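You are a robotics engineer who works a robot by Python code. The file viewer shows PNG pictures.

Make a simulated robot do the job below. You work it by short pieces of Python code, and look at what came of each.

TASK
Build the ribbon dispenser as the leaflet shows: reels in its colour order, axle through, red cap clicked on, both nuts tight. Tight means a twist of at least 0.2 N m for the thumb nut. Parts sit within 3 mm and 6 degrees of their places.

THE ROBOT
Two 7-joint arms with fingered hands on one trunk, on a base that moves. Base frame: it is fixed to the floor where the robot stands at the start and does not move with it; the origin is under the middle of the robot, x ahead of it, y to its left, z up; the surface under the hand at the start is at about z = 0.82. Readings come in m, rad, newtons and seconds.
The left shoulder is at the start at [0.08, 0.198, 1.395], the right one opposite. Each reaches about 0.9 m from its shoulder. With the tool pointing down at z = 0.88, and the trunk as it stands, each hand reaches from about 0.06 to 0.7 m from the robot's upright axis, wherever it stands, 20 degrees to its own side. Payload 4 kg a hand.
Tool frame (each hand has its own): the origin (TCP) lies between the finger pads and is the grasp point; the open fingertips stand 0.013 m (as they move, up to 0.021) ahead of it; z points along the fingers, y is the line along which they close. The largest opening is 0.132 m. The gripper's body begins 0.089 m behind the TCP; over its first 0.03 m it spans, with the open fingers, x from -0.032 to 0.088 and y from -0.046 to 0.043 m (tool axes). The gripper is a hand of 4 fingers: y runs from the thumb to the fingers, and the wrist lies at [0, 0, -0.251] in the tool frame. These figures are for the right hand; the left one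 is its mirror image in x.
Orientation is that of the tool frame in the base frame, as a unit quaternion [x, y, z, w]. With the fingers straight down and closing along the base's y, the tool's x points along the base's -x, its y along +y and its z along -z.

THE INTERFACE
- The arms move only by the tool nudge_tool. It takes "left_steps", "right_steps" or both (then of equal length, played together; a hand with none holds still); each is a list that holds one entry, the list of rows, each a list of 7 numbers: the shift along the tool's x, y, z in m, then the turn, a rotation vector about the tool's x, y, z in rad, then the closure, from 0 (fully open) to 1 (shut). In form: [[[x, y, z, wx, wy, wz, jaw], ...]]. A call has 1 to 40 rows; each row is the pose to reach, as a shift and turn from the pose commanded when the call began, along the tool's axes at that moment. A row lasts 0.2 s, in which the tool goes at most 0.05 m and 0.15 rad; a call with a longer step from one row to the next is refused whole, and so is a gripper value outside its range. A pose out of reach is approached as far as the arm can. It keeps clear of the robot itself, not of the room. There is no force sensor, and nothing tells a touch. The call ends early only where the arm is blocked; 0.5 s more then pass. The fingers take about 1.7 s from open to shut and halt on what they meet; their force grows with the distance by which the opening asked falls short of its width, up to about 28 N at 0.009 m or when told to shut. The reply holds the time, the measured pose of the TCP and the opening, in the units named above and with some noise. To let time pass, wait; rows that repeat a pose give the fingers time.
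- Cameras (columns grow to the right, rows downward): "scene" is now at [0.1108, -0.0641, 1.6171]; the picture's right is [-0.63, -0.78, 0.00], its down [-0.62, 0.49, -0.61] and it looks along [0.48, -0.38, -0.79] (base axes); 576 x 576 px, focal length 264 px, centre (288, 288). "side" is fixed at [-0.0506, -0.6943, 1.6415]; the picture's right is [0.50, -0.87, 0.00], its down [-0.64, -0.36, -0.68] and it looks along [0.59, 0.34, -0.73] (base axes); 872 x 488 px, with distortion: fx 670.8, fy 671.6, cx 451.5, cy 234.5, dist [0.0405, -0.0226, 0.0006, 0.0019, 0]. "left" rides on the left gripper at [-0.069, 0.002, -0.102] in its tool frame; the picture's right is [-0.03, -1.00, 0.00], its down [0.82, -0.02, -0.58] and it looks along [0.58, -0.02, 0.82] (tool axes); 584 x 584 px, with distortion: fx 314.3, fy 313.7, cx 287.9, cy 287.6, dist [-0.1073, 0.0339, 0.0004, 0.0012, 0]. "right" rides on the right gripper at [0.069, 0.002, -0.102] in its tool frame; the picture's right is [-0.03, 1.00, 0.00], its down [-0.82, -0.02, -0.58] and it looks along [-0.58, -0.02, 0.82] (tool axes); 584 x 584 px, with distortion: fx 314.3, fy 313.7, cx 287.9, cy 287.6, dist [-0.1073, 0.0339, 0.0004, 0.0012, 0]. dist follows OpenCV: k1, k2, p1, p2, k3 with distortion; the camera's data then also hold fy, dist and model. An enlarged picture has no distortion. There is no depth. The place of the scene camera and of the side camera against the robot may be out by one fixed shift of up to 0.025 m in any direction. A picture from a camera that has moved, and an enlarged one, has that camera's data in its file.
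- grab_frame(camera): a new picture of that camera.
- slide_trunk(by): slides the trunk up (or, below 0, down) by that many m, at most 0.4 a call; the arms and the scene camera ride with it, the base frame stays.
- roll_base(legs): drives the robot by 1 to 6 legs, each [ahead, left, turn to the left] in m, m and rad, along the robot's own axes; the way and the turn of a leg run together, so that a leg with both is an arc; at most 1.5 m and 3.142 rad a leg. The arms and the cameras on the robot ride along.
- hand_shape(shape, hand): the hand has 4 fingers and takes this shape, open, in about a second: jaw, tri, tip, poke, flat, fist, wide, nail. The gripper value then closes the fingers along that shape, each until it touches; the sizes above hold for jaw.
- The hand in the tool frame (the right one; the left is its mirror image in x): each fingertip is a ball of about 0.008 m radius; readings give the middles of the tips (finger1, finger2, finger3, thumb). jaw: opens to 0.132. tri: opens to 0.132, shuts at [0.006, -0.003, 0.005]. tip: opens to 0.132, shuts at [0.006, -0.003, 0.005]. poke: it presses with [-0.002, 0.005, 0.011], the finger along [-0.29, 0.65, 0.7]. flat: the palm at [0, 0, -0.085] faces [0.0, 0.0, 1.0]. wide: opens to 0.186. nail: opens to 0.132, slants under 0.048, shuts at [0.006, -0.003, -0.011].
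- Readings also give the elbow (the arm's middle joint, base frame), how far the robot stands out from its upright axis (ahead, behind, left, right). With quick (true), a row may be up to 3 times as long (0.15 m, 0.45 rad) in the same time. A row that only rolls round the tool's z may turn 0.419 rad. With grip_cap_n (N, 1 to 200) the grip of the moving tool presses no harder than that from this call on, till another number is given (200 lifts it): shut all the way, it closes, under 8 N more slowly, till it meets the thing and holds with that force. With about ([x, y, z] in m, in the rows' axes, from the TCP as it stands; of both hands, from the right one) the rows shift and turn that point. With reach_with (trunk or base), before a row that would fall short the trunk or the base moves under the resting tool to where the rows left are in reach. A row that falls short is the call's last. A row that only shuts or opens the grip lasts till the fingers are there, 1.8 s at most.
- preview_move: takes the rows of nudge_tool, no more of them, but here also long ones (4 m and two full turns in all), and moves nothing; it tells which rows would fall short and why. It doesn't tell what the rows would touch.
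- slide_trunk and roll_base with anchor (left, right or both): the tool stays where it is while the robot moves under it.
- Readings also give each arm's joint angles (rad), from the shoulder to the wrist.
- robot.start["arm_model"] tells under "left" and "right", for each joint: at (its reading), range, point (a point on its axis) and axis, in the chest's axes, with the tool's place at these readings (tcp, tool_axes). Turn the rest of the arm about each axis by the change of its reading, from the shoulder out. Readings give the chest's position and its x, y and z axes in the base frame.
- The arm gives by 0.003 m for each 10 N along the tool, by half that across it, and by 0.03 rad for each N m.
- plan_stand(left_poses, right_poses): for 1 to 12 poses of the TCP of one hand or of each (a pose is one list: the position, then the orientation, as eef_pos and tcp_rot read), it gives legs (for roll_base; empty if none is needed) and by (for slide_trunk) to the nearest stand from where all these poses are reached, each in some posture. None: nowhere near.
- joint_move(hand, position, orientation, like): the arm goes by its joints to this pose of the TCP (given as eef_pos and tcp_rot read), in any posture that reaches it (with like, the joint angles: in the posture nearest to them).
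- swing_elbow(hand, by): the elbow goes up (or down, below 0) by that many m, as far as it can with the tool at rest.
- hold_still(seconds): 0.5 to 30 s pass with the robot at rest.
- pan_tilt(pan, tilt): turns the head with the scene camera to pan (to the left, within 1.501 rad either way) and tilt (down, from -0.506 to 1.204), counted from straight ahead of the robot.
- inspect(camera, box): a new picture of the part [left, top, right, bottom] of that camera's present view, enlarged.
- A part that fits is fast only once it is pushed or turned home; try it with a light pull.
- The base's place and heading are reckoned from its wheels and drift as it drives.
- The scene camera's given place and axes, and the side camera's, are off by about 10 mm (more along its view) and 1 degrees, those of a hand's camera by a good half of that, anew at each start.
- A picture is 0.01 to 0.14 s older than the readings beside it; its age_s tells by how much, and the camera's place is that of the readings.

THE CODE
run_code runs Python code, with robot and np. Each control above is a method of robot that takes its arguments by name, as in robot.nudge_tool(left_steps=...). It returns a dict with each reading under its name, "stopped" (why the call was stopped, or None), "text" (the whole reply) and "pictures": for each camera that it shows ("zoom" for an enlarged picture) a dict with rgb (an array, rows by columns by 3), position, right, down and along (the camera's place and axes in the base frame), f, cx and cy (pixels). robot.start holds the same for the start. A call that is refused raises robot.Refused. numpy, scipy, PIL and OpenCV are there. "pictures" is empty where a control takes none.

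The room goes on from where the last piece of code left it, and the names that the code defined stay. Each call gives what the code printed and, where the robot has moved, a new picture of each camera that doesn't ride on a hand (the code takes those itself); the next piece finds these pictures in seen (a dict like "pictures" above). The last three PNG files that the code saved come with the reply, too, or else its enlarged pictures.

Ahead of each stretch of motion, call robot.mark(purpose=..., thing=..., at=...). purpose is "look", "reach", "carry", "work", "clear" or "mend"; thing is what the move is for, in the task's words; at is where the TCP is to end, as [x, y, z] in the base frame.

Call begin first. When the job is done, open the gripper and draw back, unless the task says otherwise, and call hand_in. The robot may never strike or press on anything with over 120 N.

Request:
begin()

```text
The code runs in /workdir/runs/start0.
time: 0.0
left_eef_pos: [0.5544, -0.064, 1.0482]
left_tcp_rot: [0.0, 1.0, 0.001, 0.0]
left_finger_gap: 0.1319
left_shape: jaw
left_fingertips: [[-0.0177, 0.0744, 0.0047], [0.0177, 0.074, 0.0054], [0.0179, -0.0742, 0.0053], [-0.018, -0.0731, 0.0047]]
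left_joint angles: [-0.504, 0.534, 0.518, 0.979, 1.95, 2.749, -2.258]
left_elbow: [0.2996, 0.0779, 1.1993]
right_eef_pos: [0.3045, -0.3864, 0.9867]
right_tcp_rot: [0.0, 1.0, 0.001, -0.001]
right_finger_gap: 0.1321
right_shape: jaw
right_fingertips: [[0.0181, 0.0739, 0.0051], [-0.0179, 0.074, 0.0053], [-0.0185, -0.0733, 0.0052], [0.0175, -0.0746, 0.0056]]
right_joint angles: [0.7, -0.675, 1.143, 1.581, 1.887, 2.817, -0.384]
right_elbow: [0.0791, -0.2033, 1.1268]
trunk travel left (down, up): [-0.804, 0.036]
robot x, y, heading: [-0.001, -0.0016, -0.003]
stands out: [0.649, 0.275, 0.288, 0.469]
chest position: [0.0035, -0.0008, 1.3942]
chest axes: [[1.0, 0.0, -0.0019], [0.0, 1.0, 0.0011], [0.0019, -0.0011, 1.0]]
head pan, tilt: [-0.677, 0.909]
at 0 s; pictures: scene, side
```

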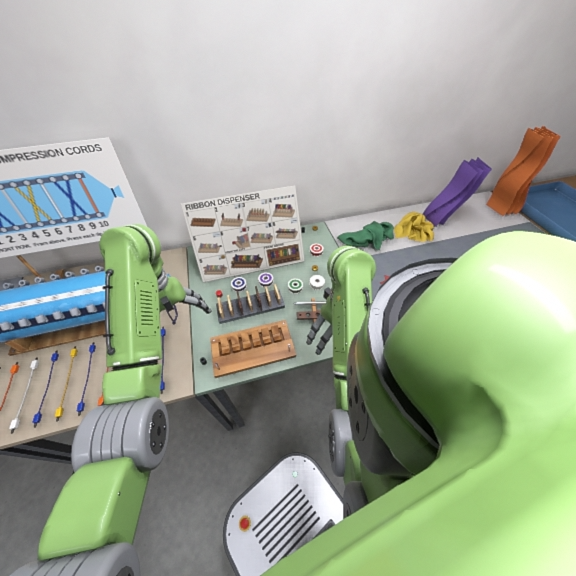

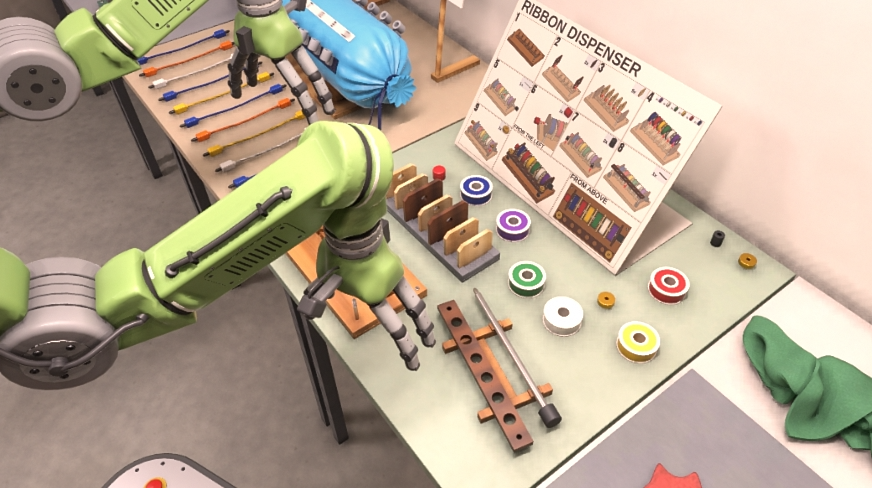

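```python
from PIL import Image
import cv2
print(robot.start.keys())
for k,v in robot.start.items():
    if k not in('pictures','text'): print(k, v)
def save(p,name):
    Image.fromarray(p['rgb']).save(name)
r=robot.inspect(camera='side',box=[450,0,730,280])
print(r.keys(), r['pictures'].keys())
z=r['pictures']['zoom']; print({k:v for k,v in z.items() if k!='rgb'}, z['rgb'].shape)
save(z,'a.png')
r=robot.inspect(camera='scene',box=[178,180,308,290])
z=r['pictures']['zoom'];save(z,'b.png')
r=robot.inspect(camera='scene',box=[185,250,345,400])
z=r['pictures']['zoom'];save(z,'c.png')
```

```text
dict_keys(['stopped', 'text', 'time', 'left_eef_pos', 'left_tcp_rot', 'left_finger_gap', 'left_shape', 'left_fingertips', 'left_joint angles', 'left_elbow', 'right_eef_pos', 'right_tcp_rot', 'right_finger_gap', 'right_shape', 'right_fingertips', 'right_joint angles', 'right_elbow', 'trunk travel left (down, up)', 'robot x, y, heading', 'stands out', 'chest position', 'chest axes', 'head pan, tilt', 'pictures', 'arm_model'])
stopped None
time 0.0
left_eef_pos [0.5544, -0.064, 1.0482]
left_tcp_rot [0.0, 1.0, 0.001, 0.0]
left_finger_gap 0.1319
left_shape jaw
left_fingertips [[-0.0177, 0.0744, 0.0047], [0.0177, 0.074, 0.0054], [0.0179, -0.0742, 0.0053], [-0.018, -0.0731, 0.0047]]
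left_joint angles [-0.504, 0.534, 0.518, 0.979, 1.95, 2.749, -2.258]
left_elbow [0.2996, 0.0779, 1.1993]
right_eef_pos [0.3045, -0.3864, 0.9867]
right_tcp_rot [0.0, 1.0, 0.001, -0.001]
right_finger_gap 0.1321
right_shape jaw
right_fingertips [[0.0181, 0.0739, 0.0051], [-0.0179, 0.074, 0.0053], [-0.0185, -0.0733, 0.0052], [0.0175, -0.0746, 0.0056]]
right_joint angles [0.7, -0.675, 1.143, 1.581, 1.887, 2.817, -0.384]
right_elbow [0.0791, -0.2033, 1.1268]
trunk travel left (down, up) [-0.804, 0.036]
robot x, y, heading [-0.001, -0.0016, -0.003]
stands out [0.649, 0.275, 0.288, 0.469]
chest position [0.0035, -0.0008, 1.3942]
chest axes [[1.0, 0.0, -0.0019], [0.0, 1.0, 0.0011], [0.0019, -0.0011, 1.0]]
head pan, tilt [-0.677, 0.909]
arm_model {'left': {'at': [-0.50388, 0.5332, 0.51766, 0.97913, 1.94971, 2.74802, -2.25863], 'range': [[-1.8675, 1.8675], [-1.15192, 2.16421], [-0.45379, 1.65806], [0.03491, 2.56563], [-2.86234, 2.86234], [-2.86234, 2.86234], [-3.00197, 3.00197]], 'point': [[0.0771, 0.1992, 0.1001], [0.0773, 0.1991, 0.0001], [0.1524, 0.1577, -0.1444], [0.2958, 0.0786, -0.1962], [0.3864, 0.0287, -0.185], [0.5491, -0.061, -0.0926], [0.5493, -0.0611, -0.1626]], 'axis': [[-0.0019, 0.0011, 1.0], [-0.4828, -0.8757, 0.0001], [-0.4828, -0.8757, 0.0001], [-0.4828, -0.8757, 0.0001], [-0.7842, 0.4323, -0.4452], [-0.5512, 0.6697, 0.4977], [-0.0029, 0.0013, 1.0]], 'slides': [False, False, False, False, False, False, False], 'tcp': [0.5498, -0.0613, -0.3439], 'tool_axes': [[-1.0, -0.0001, -0.0029], [-0.0001, 1.0, -0.0013], [0.0029, -0.0013, -1.0]]}, 'right': {'at': [0.70023, -0.67474, 1.14319, 1.58197, 1.88688, 2.81783, -0.38432], 'range': [[-1.8675, 1.8675], [-1.15192, 2.16421], [-0.45379, 1.65806], [0.03491, 2.56563], [-2.86234, 2.86234], [-2.86234, 2.86234], [-3.00197, 3.00197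]], 'point': [[0.0771, -0.1959, 0.1006], [0.0773, -0.196, 0.0005], [-0.0026, -0.1285, -0.1309], [0.0802, -0.1982, -0.2642], [0.1591, -0.2648, -0.2509], [0.2997, -0.3833, -0.1547], [0.2999, -0.3834, -0.2247]], 'axis': [[0.0019, -0.0011, -1.0], [-0.6444, -0.7646, -0.0004], [-0.6444, -0.7646, -0.0004], [-0.6444, -0.7646, -0.0004], [0.6775, -0.5712, 0.4634], [0.8041, -0.3254, -0.4974], [0.0029, -0.0013, -1.0]], 'slides': [False, False, False, False, False, False, False], 'tcp': [0.3004, -0.3836, -0.4061], 'tool_axes': [[-1.0, 0.0001, -0.0029], [0.0001, 1.0, -0.0013], [0.0029, -0.0013, -1.0]]}}
dict_keys(['stopped', 'text', '1.75 times; it has an f, cx and cy of its own', 'pictures']) dict_keys(['zoom'])
{'position': array([-0.0506, -0.6943,  1.6415]), 'right': array([ 0.4965, -0.868 ,  0.    ]), 'down': array([-0.6363, -0.364 , -0.6802]), 'along': array([ 0.5904,  0.3377, -0.7331]), 'f': 1172.8, 'cx': 196.0, 'cy': 407.8, 'age_s': 0.097} (487, 872, 3)
at 0 s; pictures: a.png, b.png, c.png
```

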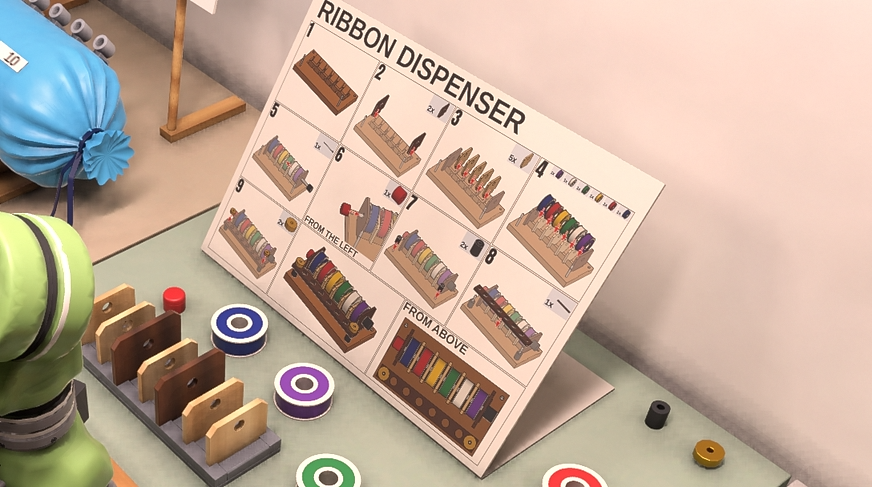

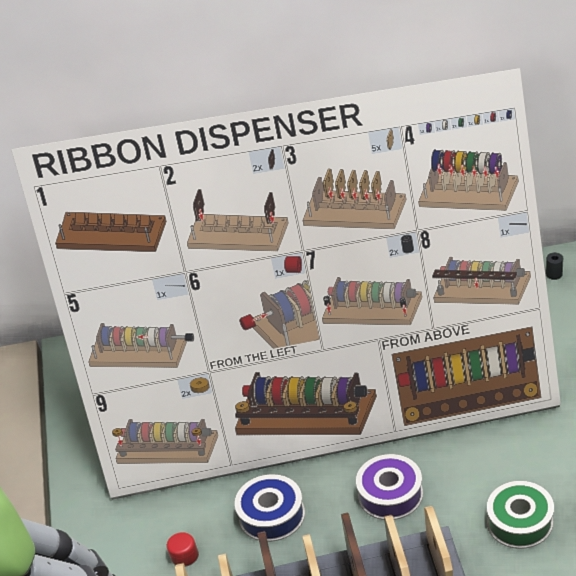

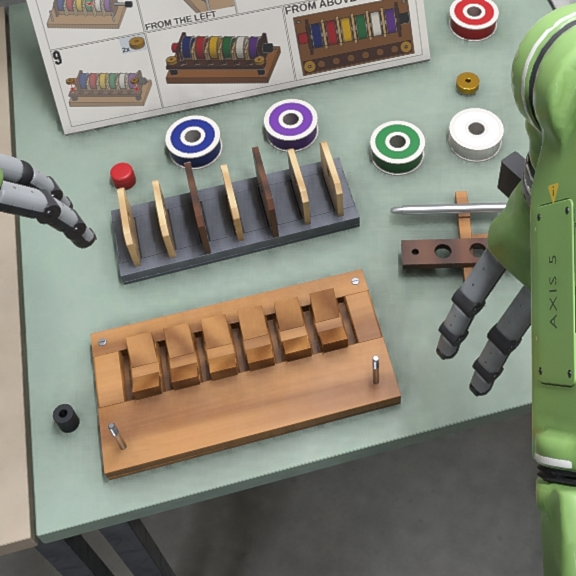

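```python
def zoom(cam,box,name=None):
    r=robot.inspect(camera=cam,box=[int(b) for b in box])
    z=r['pictures']['zoom']
    if name: save(z,name)
    return z
zoom('scene',[184,205,244,265],'a.png')
zoom('scene',[236,195,302,261],'b.png')
zoom('scene',[222,228,306,280],'c.png')
```

```text
at 0 s; pictures: a.png, b.png, c.png
```

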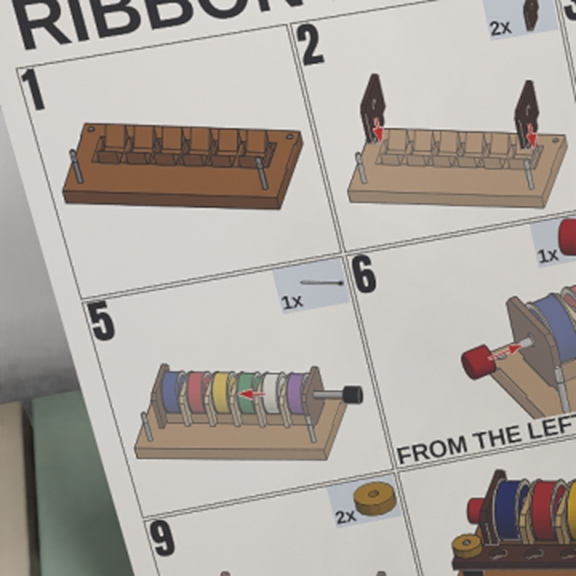

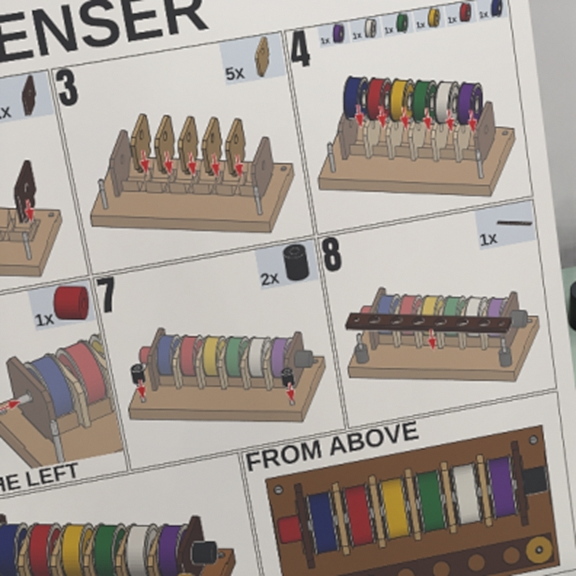

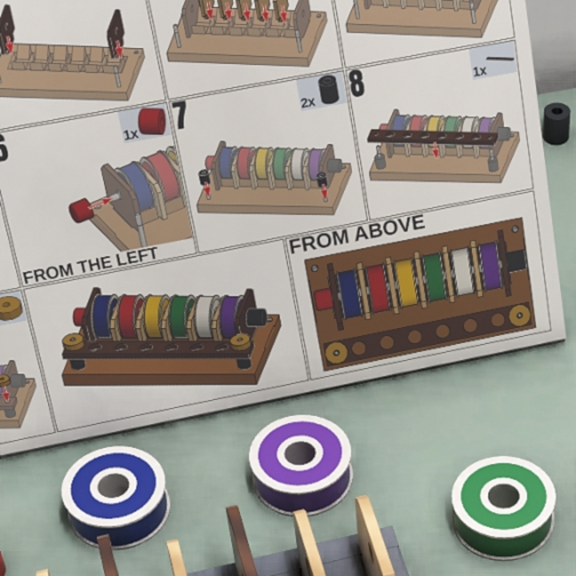

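```python
zoom('side',[495,10,645,94+10],'a.png')
zoom('side',[570,60,720,170],'b.png')
zoom('side',[455,70,610,190],'c.png')
```

```text
at 0 s; pictures: a.png, b.png, c.png
```

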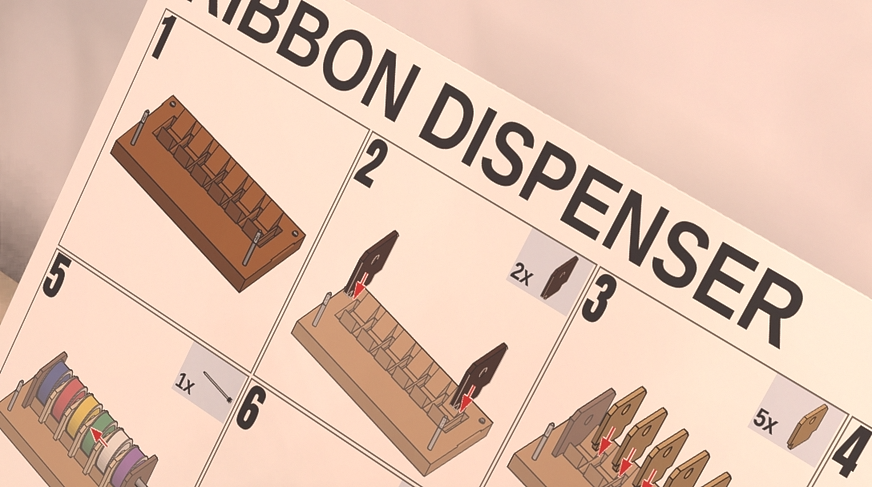

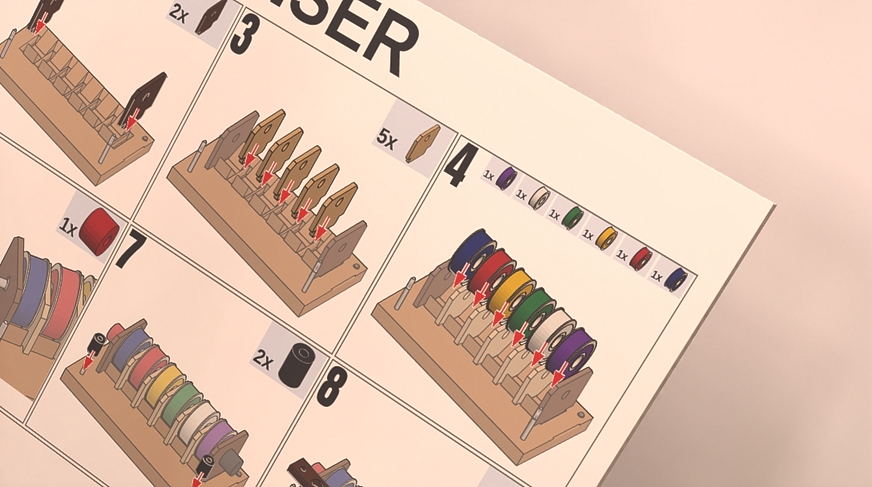

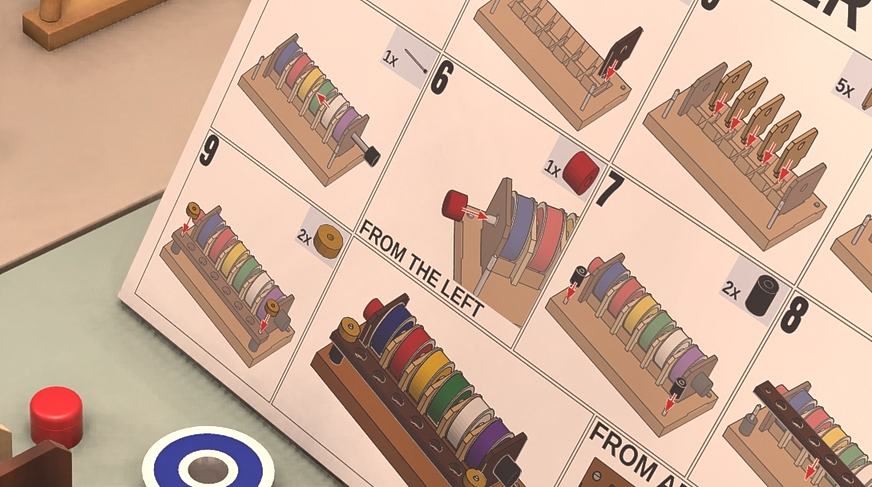

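```python
zoom('scene',[205,316,300,380],'a.png')
zoom('scene',[210,268,295,328],'b.png')
zoom('side',[370,150,530,290],'c.png')
```

```text
at 0 s; pictures: a.png, b.png, c.png
```

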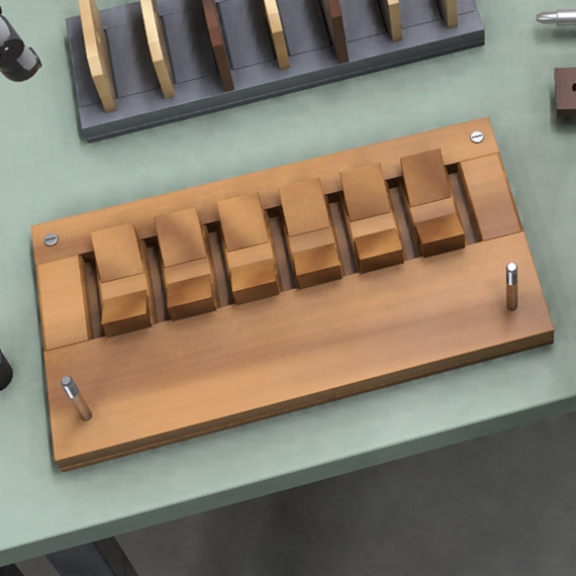

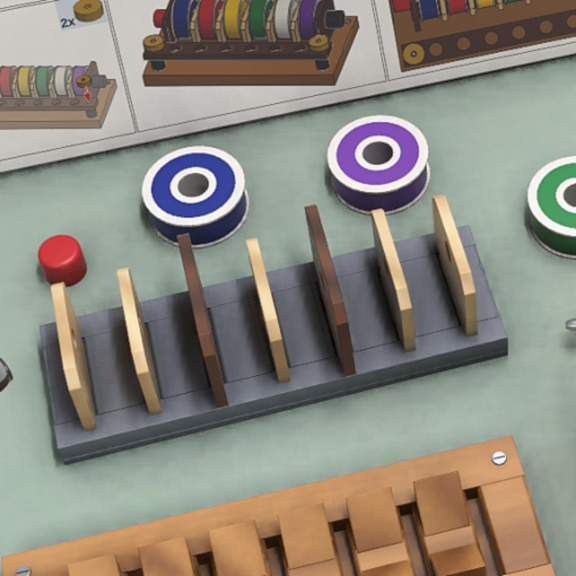

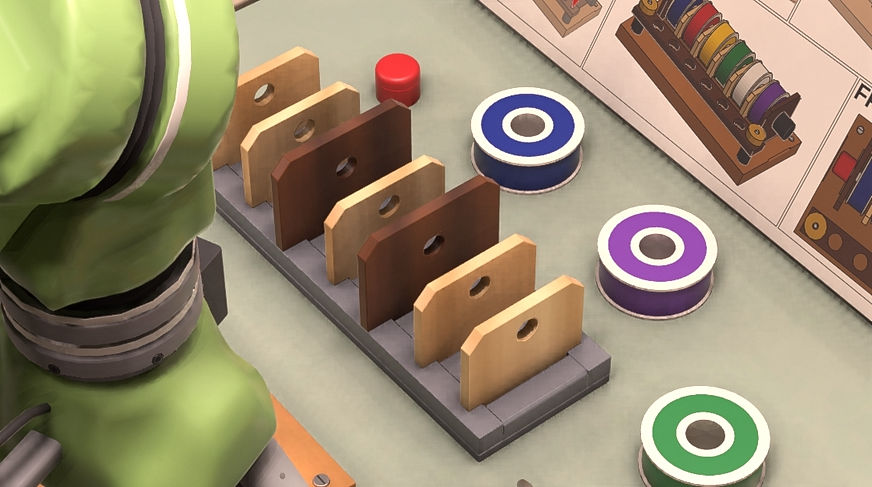

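```python
zoom('side',[410,280,600,460],'a.png')
zoom('side',[580,220,790,370],'b.png')
zoom('side',[490,130,650,270],'c.png')
```

```text
at 0 s; pictures: a.png, b.png, c.png
```

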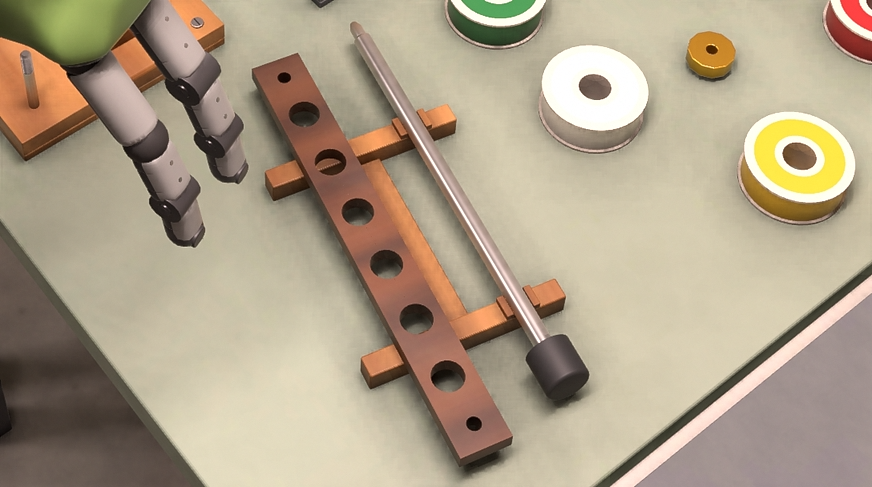

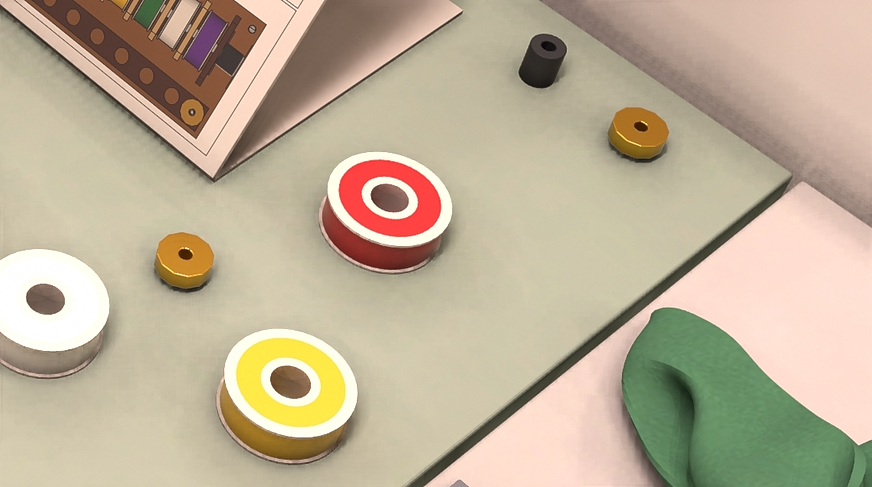

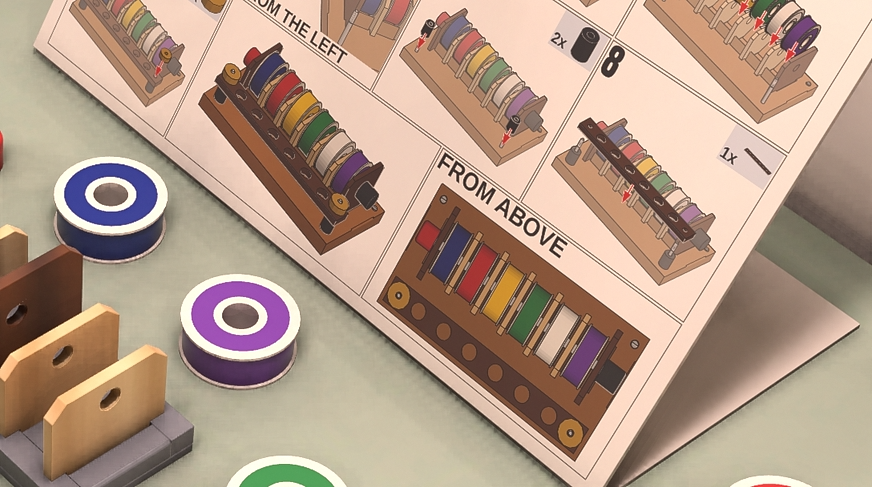

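```python
P0={}
for c in ['left','right','scene','side']:
    r=robot.grab_frame(camera=c); P0[c]=r['pictures'][c]
    print(c,{k:v for k,v in P0[c].items() if k!='rgb'})
print(r.keys())
save(P0['left'],'a.png');save(P0['right'],'b.png')
print([m for m in dir(robot) if not m.startswith('_')])
```

```text
left {'position': array([ 0.6238, -0.0615,  1.1507]), 'right': array([ 0.0263, -0.9997, -0.001 ]), 'down': array([-0.8156, -0.0221,  0.5782]), 'along': array([-0.578 , -0.0143, -0.8159]), 'f': 314.3, 'cx': 287.9, 'cy': 287.6, 'fy': 313.7, 'dist': array([-0.1073,  0.0339,  0.0004,  0.0012,  0.    ]), 'model': 'radial', 'age_s': 0.047}
right {'position': array([ 0.2345, -0.3833,  1.0898]), 'right': array([2.550e-02, 9.997e-01, 5.000e-04]), 'down': array([ 0.8161, -0.0211,  0.5775]), 'along': array([ 0.5773, -0.0143, -0.8164]), 'f': 314.3, 'cx': 287.9, 'cy': 287.6, 'fy': 313.7, 'dist': array([-0.1073,  0.0339,  0.0004,  0.0012,  0.    ]), 'model': 'radial', 'age_s': 0.024}
scene {'position': array([ 0.1108, -0.0641,  1.6171]), 'right': array([-6.261e-01, -7.798e-01,  3.000e-04]), 'down': array([-0.6168,  0.495 , -0.612 ]), 'along': array([ 0.4771, -0.3834, -0.7908]), 'f': 264.1, 'cx': 288.0, 'cy': 288.0, 'age_s': 0.049}
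side {'position': array([-0.0506, -0.6943,  1.6415]), 'right': array([ 0.4965, -0.868 ,  0.    ]), 'down': array([-0.6363, -0.364 , -0.6802]), 'along': array([ 0.5904,  0.3377, -0.7331]), 'f': 670.8, 'cx': 451.5, 'cy': 234.5, 'fy': 671.6, 'dist': array([ 0.0405, -0.0226,  0.0006,  0.0019,  0.    ]), 'model': 'radial', 'age_s': 0.097}
dict_keys(['stopped', 'text', 'taken', 'pictures'])
['Refused', 'start']
at 0 s; pictures: a.png, b.png
```

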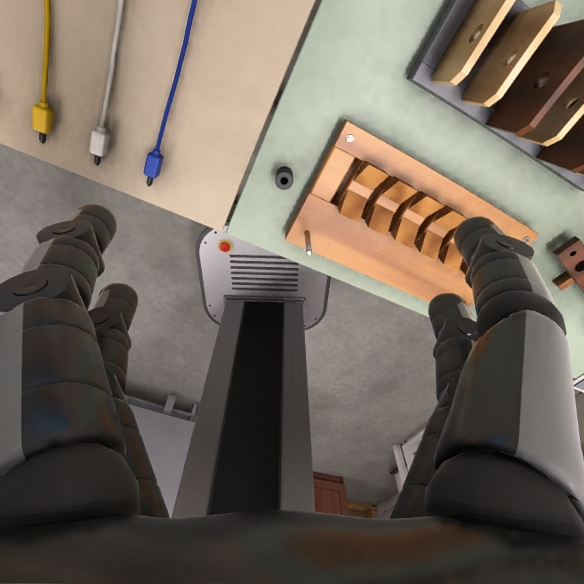

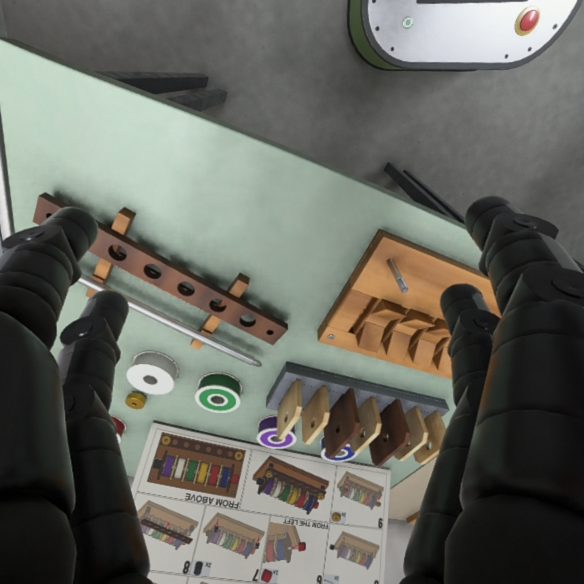

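```python
from scipy.spatial.transform import Rotation as Rot
from scipy.optimize import least_squares
np.set_printoptions(precision=4,suppress=True,linewidth=160)
Z={}
Z['L1']=zoom('left',[260,100,410,270],'a.png')
Z['L2']=zoom('left',[400,0,584,290],'b.png')
Z['R1']=zoom('right',[260,215,470,440],'c.png')
for k in Z: print(k,{a:b for a,b in Z[k].items() if a!='rgb'},Z[k]['rgb'].shape)
```

```text
L1 {'position': array([ 0.6238, -0.0615,  1.1507]), 'right': array([ 0.0263, -0.9997, -0.001 ]), 'down': array([-0.8156, -0.0221,  0.5782]), 'along': array([-0.578 , -0.0143, -0.8159]), 'f': 1019.1, 'cx': 131.3, 'cy': 641.2, 'age_s': 0.047} (584, 584, 3)
L2 {'position': array([ 0.6238, -0.0615,  1.1507]), 'right': array([ 0.0263, -0.9997, -0.001 ]), 'down': array([-0.8156, -0.0221,  0.5782]), 'along': array([-0.578 , -0.0143, -0.8159]), 'f': 578.7, 'cx': -16.9, 'cy': 579.4, 'age_s': 0.047} (584, 584, 3)
R1 {'position': array([ 0.2345, -0.3833,  1.0898]), 'right': array([0.0255, 0.9997, 0.0005]), 'down': array([ 0.8161, -0.0211,  0.5775]), 'along': array([ 0.5773, -0.0143, -0.8164]), 'f': 775.2, 'cx': 90.5, 'cy': 186.6, 'age_s': 0.024} (584, 584, 3)
at 0 s; pictures: a.png, b.png, c.png
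```

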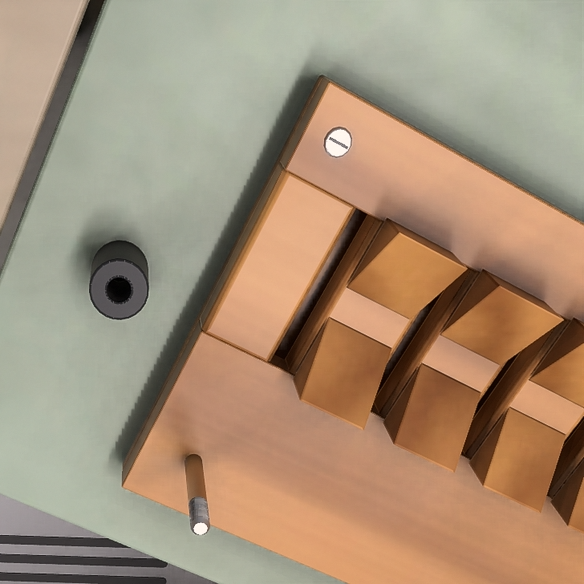

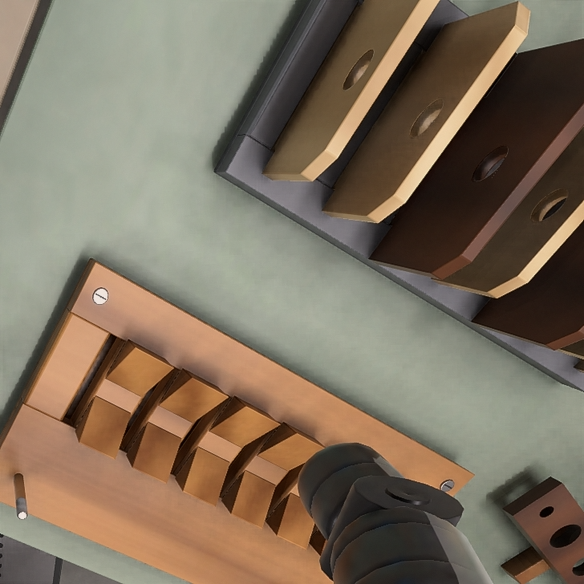

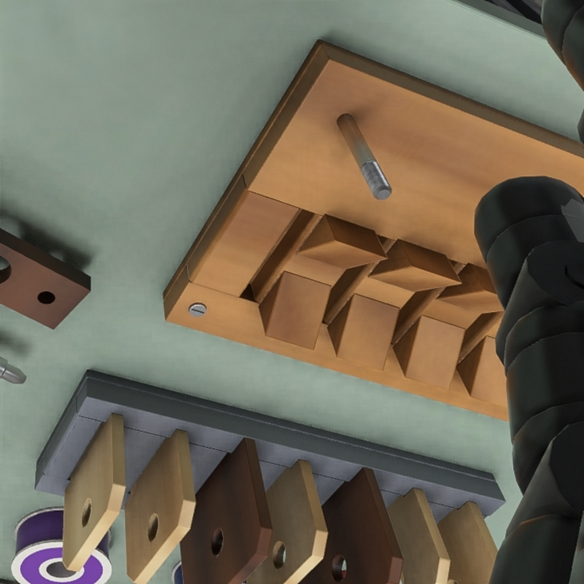

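```python
def Rof(p): return np.array([p['right'],p['down'],p['along']]).T
def orth(R):
    u,s,vt=np.linalg.svd(R); return u@vt
def norm_xy(p,u,v):
    if 'dist' in p:
        K=np.array([[p['f'],0,p['cx']],[0,p.get('fy',p['f']),p['cy']],[0,0,1]])
        q=cv2.undistortPointsIter(np.array([[[u,v]]],float),K,np.array(p['dist'],float),None,None,(3,100,1e-9))[0,0]
        return q
    return np.array([(u-p['cx'])/p['f'],(v-p['cy'])/p['f']])
def ray(p,u,v):
    q=norm_xy(p,u,v); d=orth(Rof(p))@np.array([q[0],q[1],1]); return np.array(p['position']),d/np.linalg.norm(d)
def proj(p,X):
    X=np.atleast_2d(np.array(X,float))
    c=(X-p['position'])@orth(Rof(p))
    if 'dist' in p:
        K=np.array([[p['f'],0,p['cx']],[0,p.get('fy',p['f']),p['cy']],[0,0,1]])
        o=cv2.projectPoints(c,np.zeros(3),np.zeros(3),K,np.array(p['dist'],float))[0][:,0]
    else:
        o=np.c_[c[:,0]/c[:,2]*p['f']+p['cx'],c[:,1]/c[:,2]*p['f']+p['cy']]
    return o if len(o)>1 else o[0]
def tri(rays):
    A=np.zeros((3,3));b=np.zeros(3)
    for o,d in rays:
        M=np.eye(3)-np.outer(d,d);A+=M;b+=M@o
    X=np.linalg.solve(A,b)
    return X,[np.linalg.norm(np.cross(X-o,d)) for o,d in rays]
def onz(p,u,v,z):
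    o,d=ray(p,u,v); return o+d*(z-o[2])/d[2]
Z['S1']=zoom('scene',[205,316,300,380])
Z['S2']=zoom('scene',[185,250,345,400])
Z['D1']=zoom('side',[410,280,600,460])
Z['D2']=zoom('side',[370,150,530,290])
Z['D3']=zoom('side',[580,220,790,370])
for k in P0: Z[k]=P0[k]
obs={
'screwL':[('L1',338,142),('S1',51,240)],
'screwR':[('L2',447,485),('S1',477,137),('R1',197,310),('D1',197,23)],
'studL':[('L1',200,527),('S1',67,381)],
'studR':[('R1',382,193),('S1',512,267),('D1',26,54)],
'sp1':[('L1',119,290),('S2',63,413)],
'barL':[('R1',46,297),('L2',547,511),('S2',416,251),('D1',284,77)],
'green':[('right',217,398),('S2',398,141),('D2',705,434)],
'white':[('right',150,379),('S2',476,128),('D1',594,86)],
'purple':[('R1',60,569),('S2',291,118),('D2',657,245)],
}
for k,o in obs.items():
    X,e=tri([ray(Z[c],u,v) for c,u,v in o]); print(k,X,np.round(e,4))
```

```text
screwL [ 0.5726 -0.1217  0.8264] [0.0007 0.0007]
screwR [ 0.476  -0.3382  0.8389] [0.003  0.0035 0.0052 0.0047]
studL [ 0.4727 -0.0866  0.8762] [0.0004 0.0004]
studR [ 0.3838 -0.2893  0.883 ] [0.0027 0.0011 0.0017]
sp1 [ 0.5307 -0.0606  0.8326] [0.0007 0.0007]
barL [ 0.4628 -0.4023  0.8444] [0.0062 0.0031 0.0035 0.0052]
green [ 0.569  -0.4739  0.8527] [0.007  0.0055 0.0018]
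white [ 0.5298 -0.5479  0.855 ] [0.0071 0.0065 0.0013]
purple [ 0.6623 -0.405   0.8544] [0.0069 0.0053 0.0019]
at 0 s; pictures: 026_zoom.png, 027_zoom.png, 028_zoom.png
```

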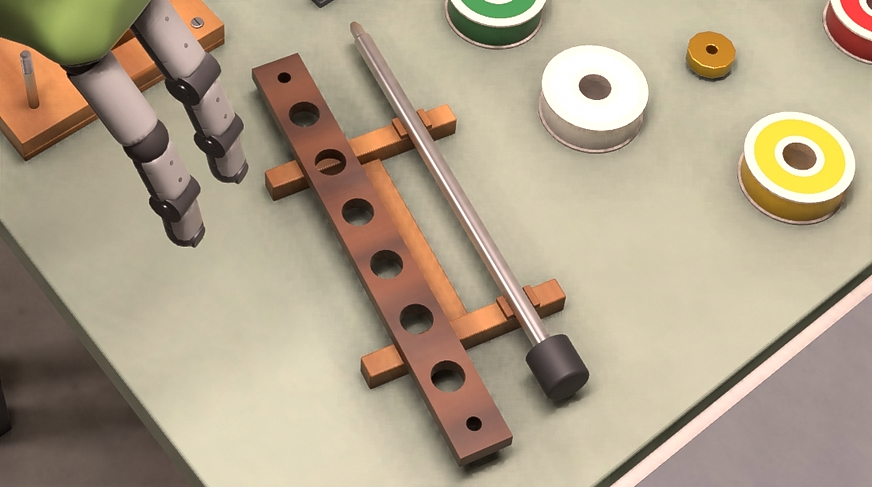

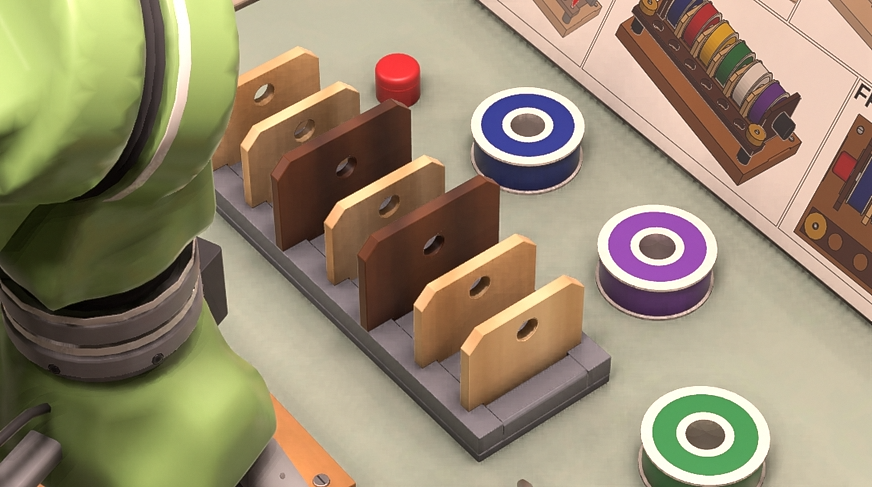

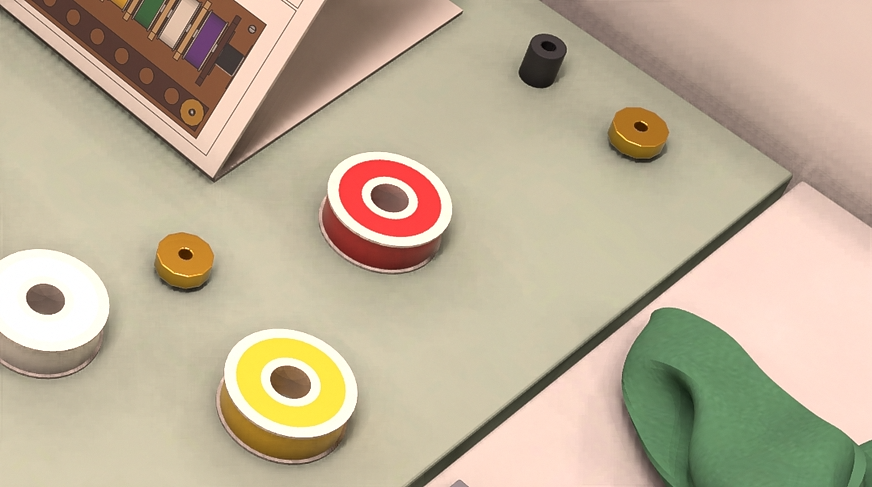

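```python
Z['S3']=zoom('scene',[280,215,345,300],'a.png')
Z['R2']=zoom('right',[90,320,290,470],'b.png')
Z['R3']=zoom('right',[20,170,300,380],'c.png')
for nm,uv,z in [('nut2',(747,259),0.83),('sp2',(718,233),0.84),('red',(669,280),0.84),('yellow',(639,337),.84),('nut1',(606,297),.83),('blue',(476,185),.84),('cap',(439,169),.84)]:
    print(nm,onz(P0['side'],*uv,z+0.012))
```

```text
nut2 [ 0.7769 -0.7515  0.842 ]
sp2 [ 0.7994 -0.6982  0.852 ]
red [ 0.6667 -0.6604  0.852 ]
yellow [ 0.5459 -0.6554  0.852 ]
nut1 [ 0.5975 -0.589   0.842 ]
blue [ 0.7071 -0.3095  0.852 ]
cap [ 0.711  -0.2332  0.852 ]
at 0 s; pictures: a.png, b.png, c.png
```

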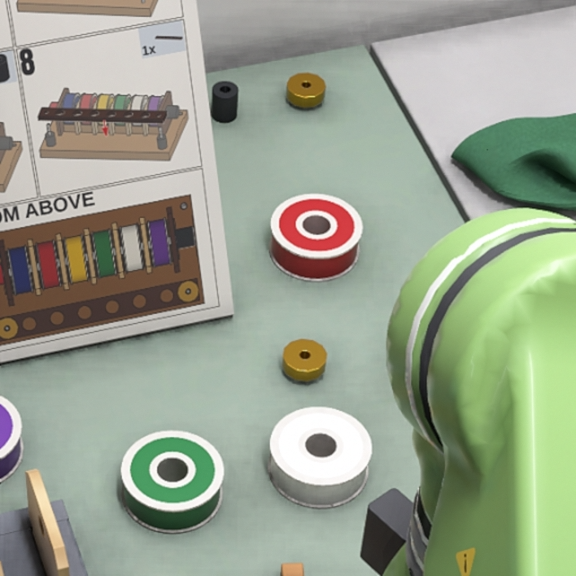

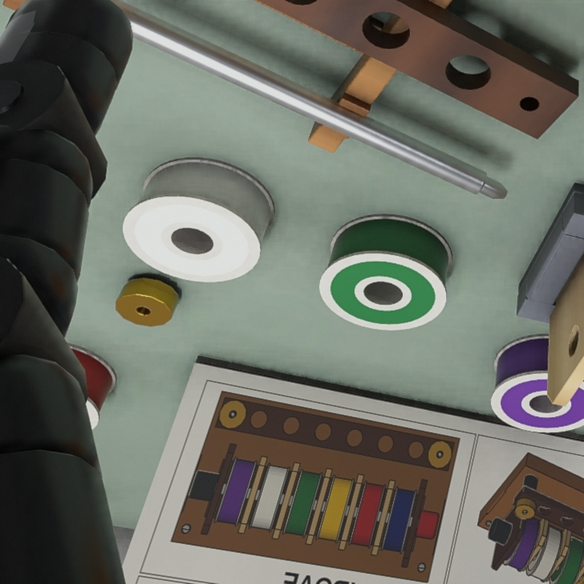

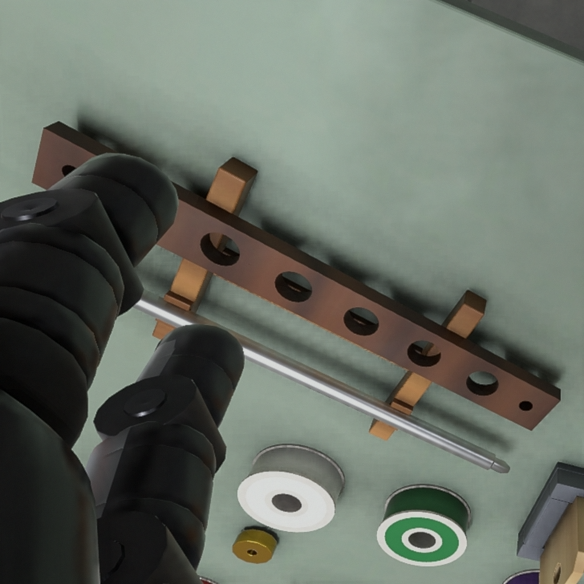

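```python
CAMOF={'L1':'left','L2':'left','left':'left','R1':'right','R2':'right','R3':'right','right':'right','S1':'scene','S2':'scene','S3':'scene','scene':'scene','D1':'side','D2':'side','D3':'side','side':'side'}
Z['S4']=zoom('scene',[210,268,295,328]);CAMOF['S4']='scene'
GRP={k:CAMOF[k]+'0' for k in CAMOF}
obs={
'screwL':[('L1',338,142),('S1',51,240),('L2',99.5,296)],
'screwR':[('L2',447,485),('S1',477,137),('R1',197,310),('D1',197,23),('D2',321,481)],
'studL':[('L1',200.5,527.5),('S1',67,381)],
'studR':[('R1',382,193),('S1',512,267),('D1',26,54)],
'sp1':[('L1',119,290),('S2',63,413)],
'barL':[('R1',46,297),('R2',529,103.5),('L2',547,511),('S2',416,251),('D1',284,77)],
'bh1':[('R2',468,71),('L2',565,536),('S2',443,251),('D1',304,114)],
'bh2':[('R2',386,30),('D1',330,162)],
'bh3':[('R3',361,320),('D1',358,211)],
'bh4':[('R3',293,286),('D1',386,264)],
'bh5':[('R3',220,249),('D1',416,319)],
'green':[('R2',383,293),('S3',172,469),('D2',705,434)],
'white':[('R2',192,240),('S3',321,445),('D1',594,86)],
'purple':[('R2',548,402),('S4',377,152),('D2',657,245)],
'blue':[('S4',193,184),('D2',527,125)],
'cap':[('S4',60,251),('D2',397,67)],
'nut1':[('R2',143.5,311),('S3',305,355),('D1',711,49),('D3',185,254)],
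'red':[('S3',316,224),('D3',390,197)],
'nut2':[('S3',307,85),('D3',641,126)],
'sp2':[('S3',226,88),('D3',549,46)],
'leafR':[('S3',232,316),('D3',214,177),('R2',197,362)],
}
CAMS=['left','right','scene','side']
COR={c:np.zeros(6) for c in CAMS}
def corrected(p,cam,cor=None,extra=None):
    c=COR[cam] if cor is None else cor
    if extra is not None: c=c+extra
    R=orth(Rof(p)); q=dict(p)
    q['position']=np.array(p['position'])+R@c[:3]
    R2=R@Rot.from_rotvec(c[3:]).as_matrix()
    q['right'],q['down'],q['along']=R2.T
    return q
SAMEZ=[['screwL','screwR'],['studL','studR'],['green','white','purple','blue','red'],['nut1','nut2'],['barL','bh1','bh2','bh3','bh4','bh5'],['sp1','sp2']]
PTS={}
EXTRA={}
def BA(verbose=True,more=None):
    names=list(obs)
    grps=sorted({GRP[c] for o in obs.values() for c,_,_ in o})
    x0=np.concatenate([COR[c] for c in CAMS]+[np.zeros(6) for g in grps]+[PTS[n] if n in PTS else tri([ray(corrected(Z[c],CAMOF[c]),u,v) for c,u,v in obs[n]])[0] for n in names])
    O=[(i,c,norm_xy(Z[c],u,v),Z[c]['f']) for i,n in enumerate(names) for c,u,v in obs[n]]
    R0={c:orth(Rof(Z[c])) for c in {o[1] for o in O}}
    ng=len(grps)
    def res(x,split=False):
        cor=x[:24].reshape(4,6); ex=x[24:24+6*ng].reshape(ng,6); X=x[24+6*ng:].reshape(-1,3)
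        C={}
        for c in R0:
            k=cor[CAMS.index(CAMOF[c])]+ex[grps.index(GRP[c])]
            C[c]=(Z[c]['position']+R0[c]@k[:3],R0[c]@Rot.from_rotvec(k[3:]).as_matrix())
        r=[]
        for i,c,q,f in O:
            d=(X[i]-C[c][0])@C[c][1]; r+=list((d[:2]/d[2]-q)*f/1.0)
        if split: return np.array(r).reshape(-1,2)
        for j,c in enumerate(CAMS):
            s=[.004]*3+[.007]*3 if j<2 else [.015]*3+[.012]*3
            r+=list(cor[j]/s)
        r+=list((ex/np.array([.0003]*3+[.001]*3)).ravel())
        for g in SAMEZ:
            zs=np.array([X[names.index(n),2] for n in g if n in names]); r+=list((zs-zs.mean())/0.0002)
        if more: r+=list(more(dict(zip(names,X)),dict(zip(CAMS,cor))))
        return np.array(r)
    s=least_squares(res,x0,x_scale=0.001,loss='soft_l1',f_scale=2.0)
    x=s.x
    for j,c in enumerate(CAMS): COR[c]=x[6*j:6*j+6].copy()
    for j,g in enumerate(grps): EXTRA[g]=x[24+6*j:30+6*j].copy()
    X=x[24+6*ng:].reshape(-1,3)
    cov=np.linalg.pinv(s.jac.T@s.jac); sd=np.sqrt(np.diag(cov))
    for i,n in enumerate(names): PTS[n]=X[i].copy()
    if verbose:
        rr=res(x,True)
        print('rms',np.sqrt((rr**2).mean()))
        for (i,c,q,f),e in zip(O,rr):
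            if np.abs(e).max()>2: print('  big',names[i],c,e)
        for j,c in enumerate(CAMS): print(c,COR[c],'sd',sd[6*j:6*j+6])
        for i,n in enumerate(names): print(n,X[i],sd[24+6*ng+3*i:27+6*ng+3*i])
BA()
```

```text
rms 0.41808784086913486
  big leafR S3 [-0.088  -2.0542]
left [ 0.0012  0.004   0.0003 -0.0032  0.0039 -0.0029] sd [0.0034 0.0041 0.0033 0.0068 0.005  0.0049]
right [ 0.0026  0.0016  0.0072  0.0028 -0.0017  0.0034] sd [0.0035 0.0034 0.004  0.0038 0.0044 0.004 ]
scene [ 0.0076 -0.0056 -0.0141  0.0034 -0.0056  0.0025] sd [0.0051 0.0052 0.007  0.0051 0.0051 0.0041]
side [ 0.0051  0.0065 -0.0224  0.0083  0.0039  0.0111] sd [0.0063 0.0056 0.01   0.0049 0.0055 0.004 ]
screwL [ 0.5707 -0.1217  0.8424] [0.0039 0.0032 0.0049]
screwR [ 0.4759 -0.3415  0.8425] [0.0036 0.0034 0.0049]
studL [ 0.4727 -0.088   0.8867] [0.0036 0.0033 0.0045]
studR [ 0.3844 -0.2932  0.8867] [0.0034 0.0031 0.0045]
sp1 [ 0.5296 -0.0621  0.8465] [0.0038 0.0035 0.005 ]
barL [ 0.4629 -0.4056  0.8472] [0.0037 0.0037 0.0049]
bh1 [ 0.4463 -0.427   0.8472] [0.0036 0.0038 0.0049]
bh2 [ 0.426  -0.454   0.8472] [0.0036 0.004  0.0049]
bh3 [ 0.4056 -0.4812  0.8472] [0.0036 0.0042 0.0049]
bh4 [ 0.385  -0.5082  0.8472] [0.0037 0.0044 0.0049]
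bh5 [ 0.3648 -0.5351  0.8471] [0.0037 0.0046 0.0049]
green [ 0.5801 -0.48    0.8459] [0.0043 0.0043 0.005 ]
white [ 0.5404 -0.5569  0.8459] [0.0042 0.0049 0.005 ]
purple [ 0.677  -0.4096  0.8459] [0.0049 0.004  0.005 ]
blue [ 0.723  -0.3148  0.8459] [0.0052 0.0036 0.005 ]
cap [ 0.7313 -0.2332  0.8436] [0.0053 0.0034 0.0052]
nut1 [ 0.6032 -0.6025  0.8371] [0.0047 0.0054 0.0051]
red [ 0.6756 -0.677   0.8459] [0.0054 0.0062 0.005 ]
nut2 [ 0.7875 -0.7718  0.8371] [0.0067 0.0073 0.0051]
sp2 [ 0.8106 -0.7184  0.8465] [0.0067 0.0068 0.005 ]
leafR [ 0.6629 -0.5969  0.8275] [0.0052 0.0054 0.0052]
at 0 s; pictures: 032_zoom.png
```

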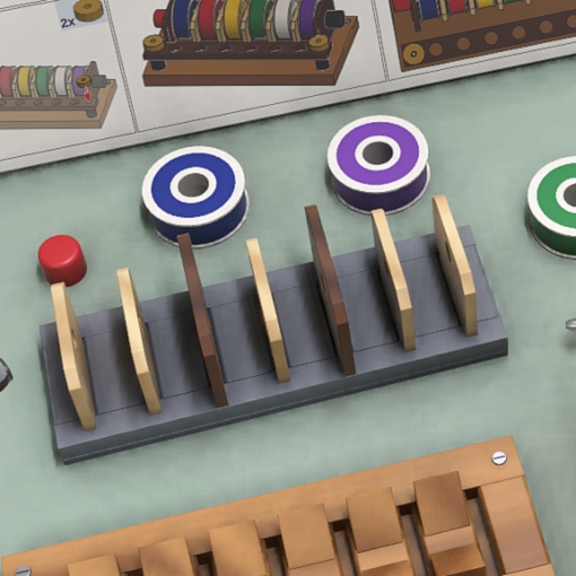

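```python
def zz(key,cam,box,name=None,grp=None):
    Z[key]=zoom(cam,box,name); CAMOF[key]=cam; GRP[key]=grp or cam+'0'; return Z[key]
def C(key): return corrected(Z[key],CAMOF[key],extra=EXTRA.get(GRP[key]))
zz('R4','right',[260,355,380,475],'a.png')
zz('R5','right',[340,370,460,490],'b.png')
zz('D4','side',[380,160,510,285],'c.png')
```

```text
at 0 s; pictures: a.png, b.png, c.png
```

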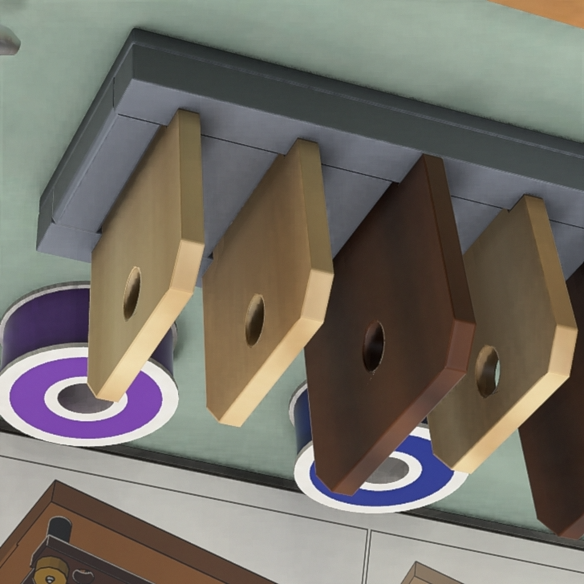

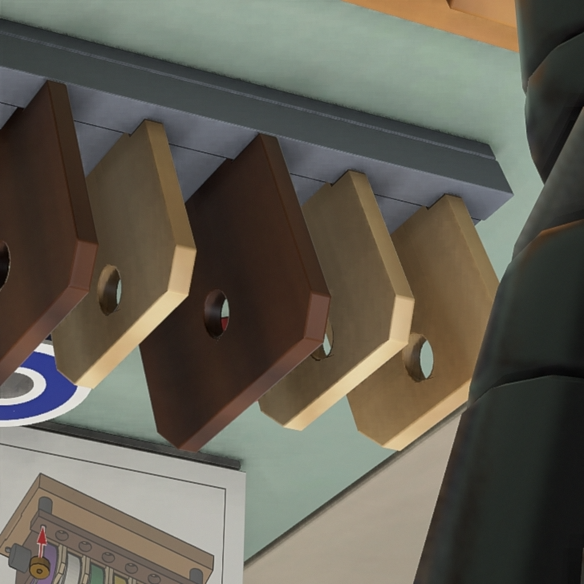

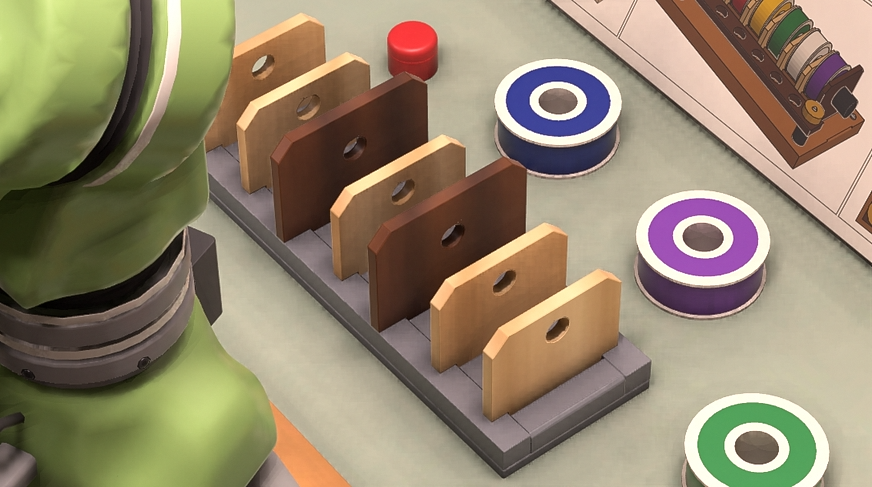

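```python
zz('S5','scene',[208,335,256,378],'a.png')
zz('S6','scene',[252,320,300,363],'b.png')
zz('R6','right',[315,275,415,375],'c.png')
```

```text
at 0 s; pictures: a.png, b.png, c.png
```

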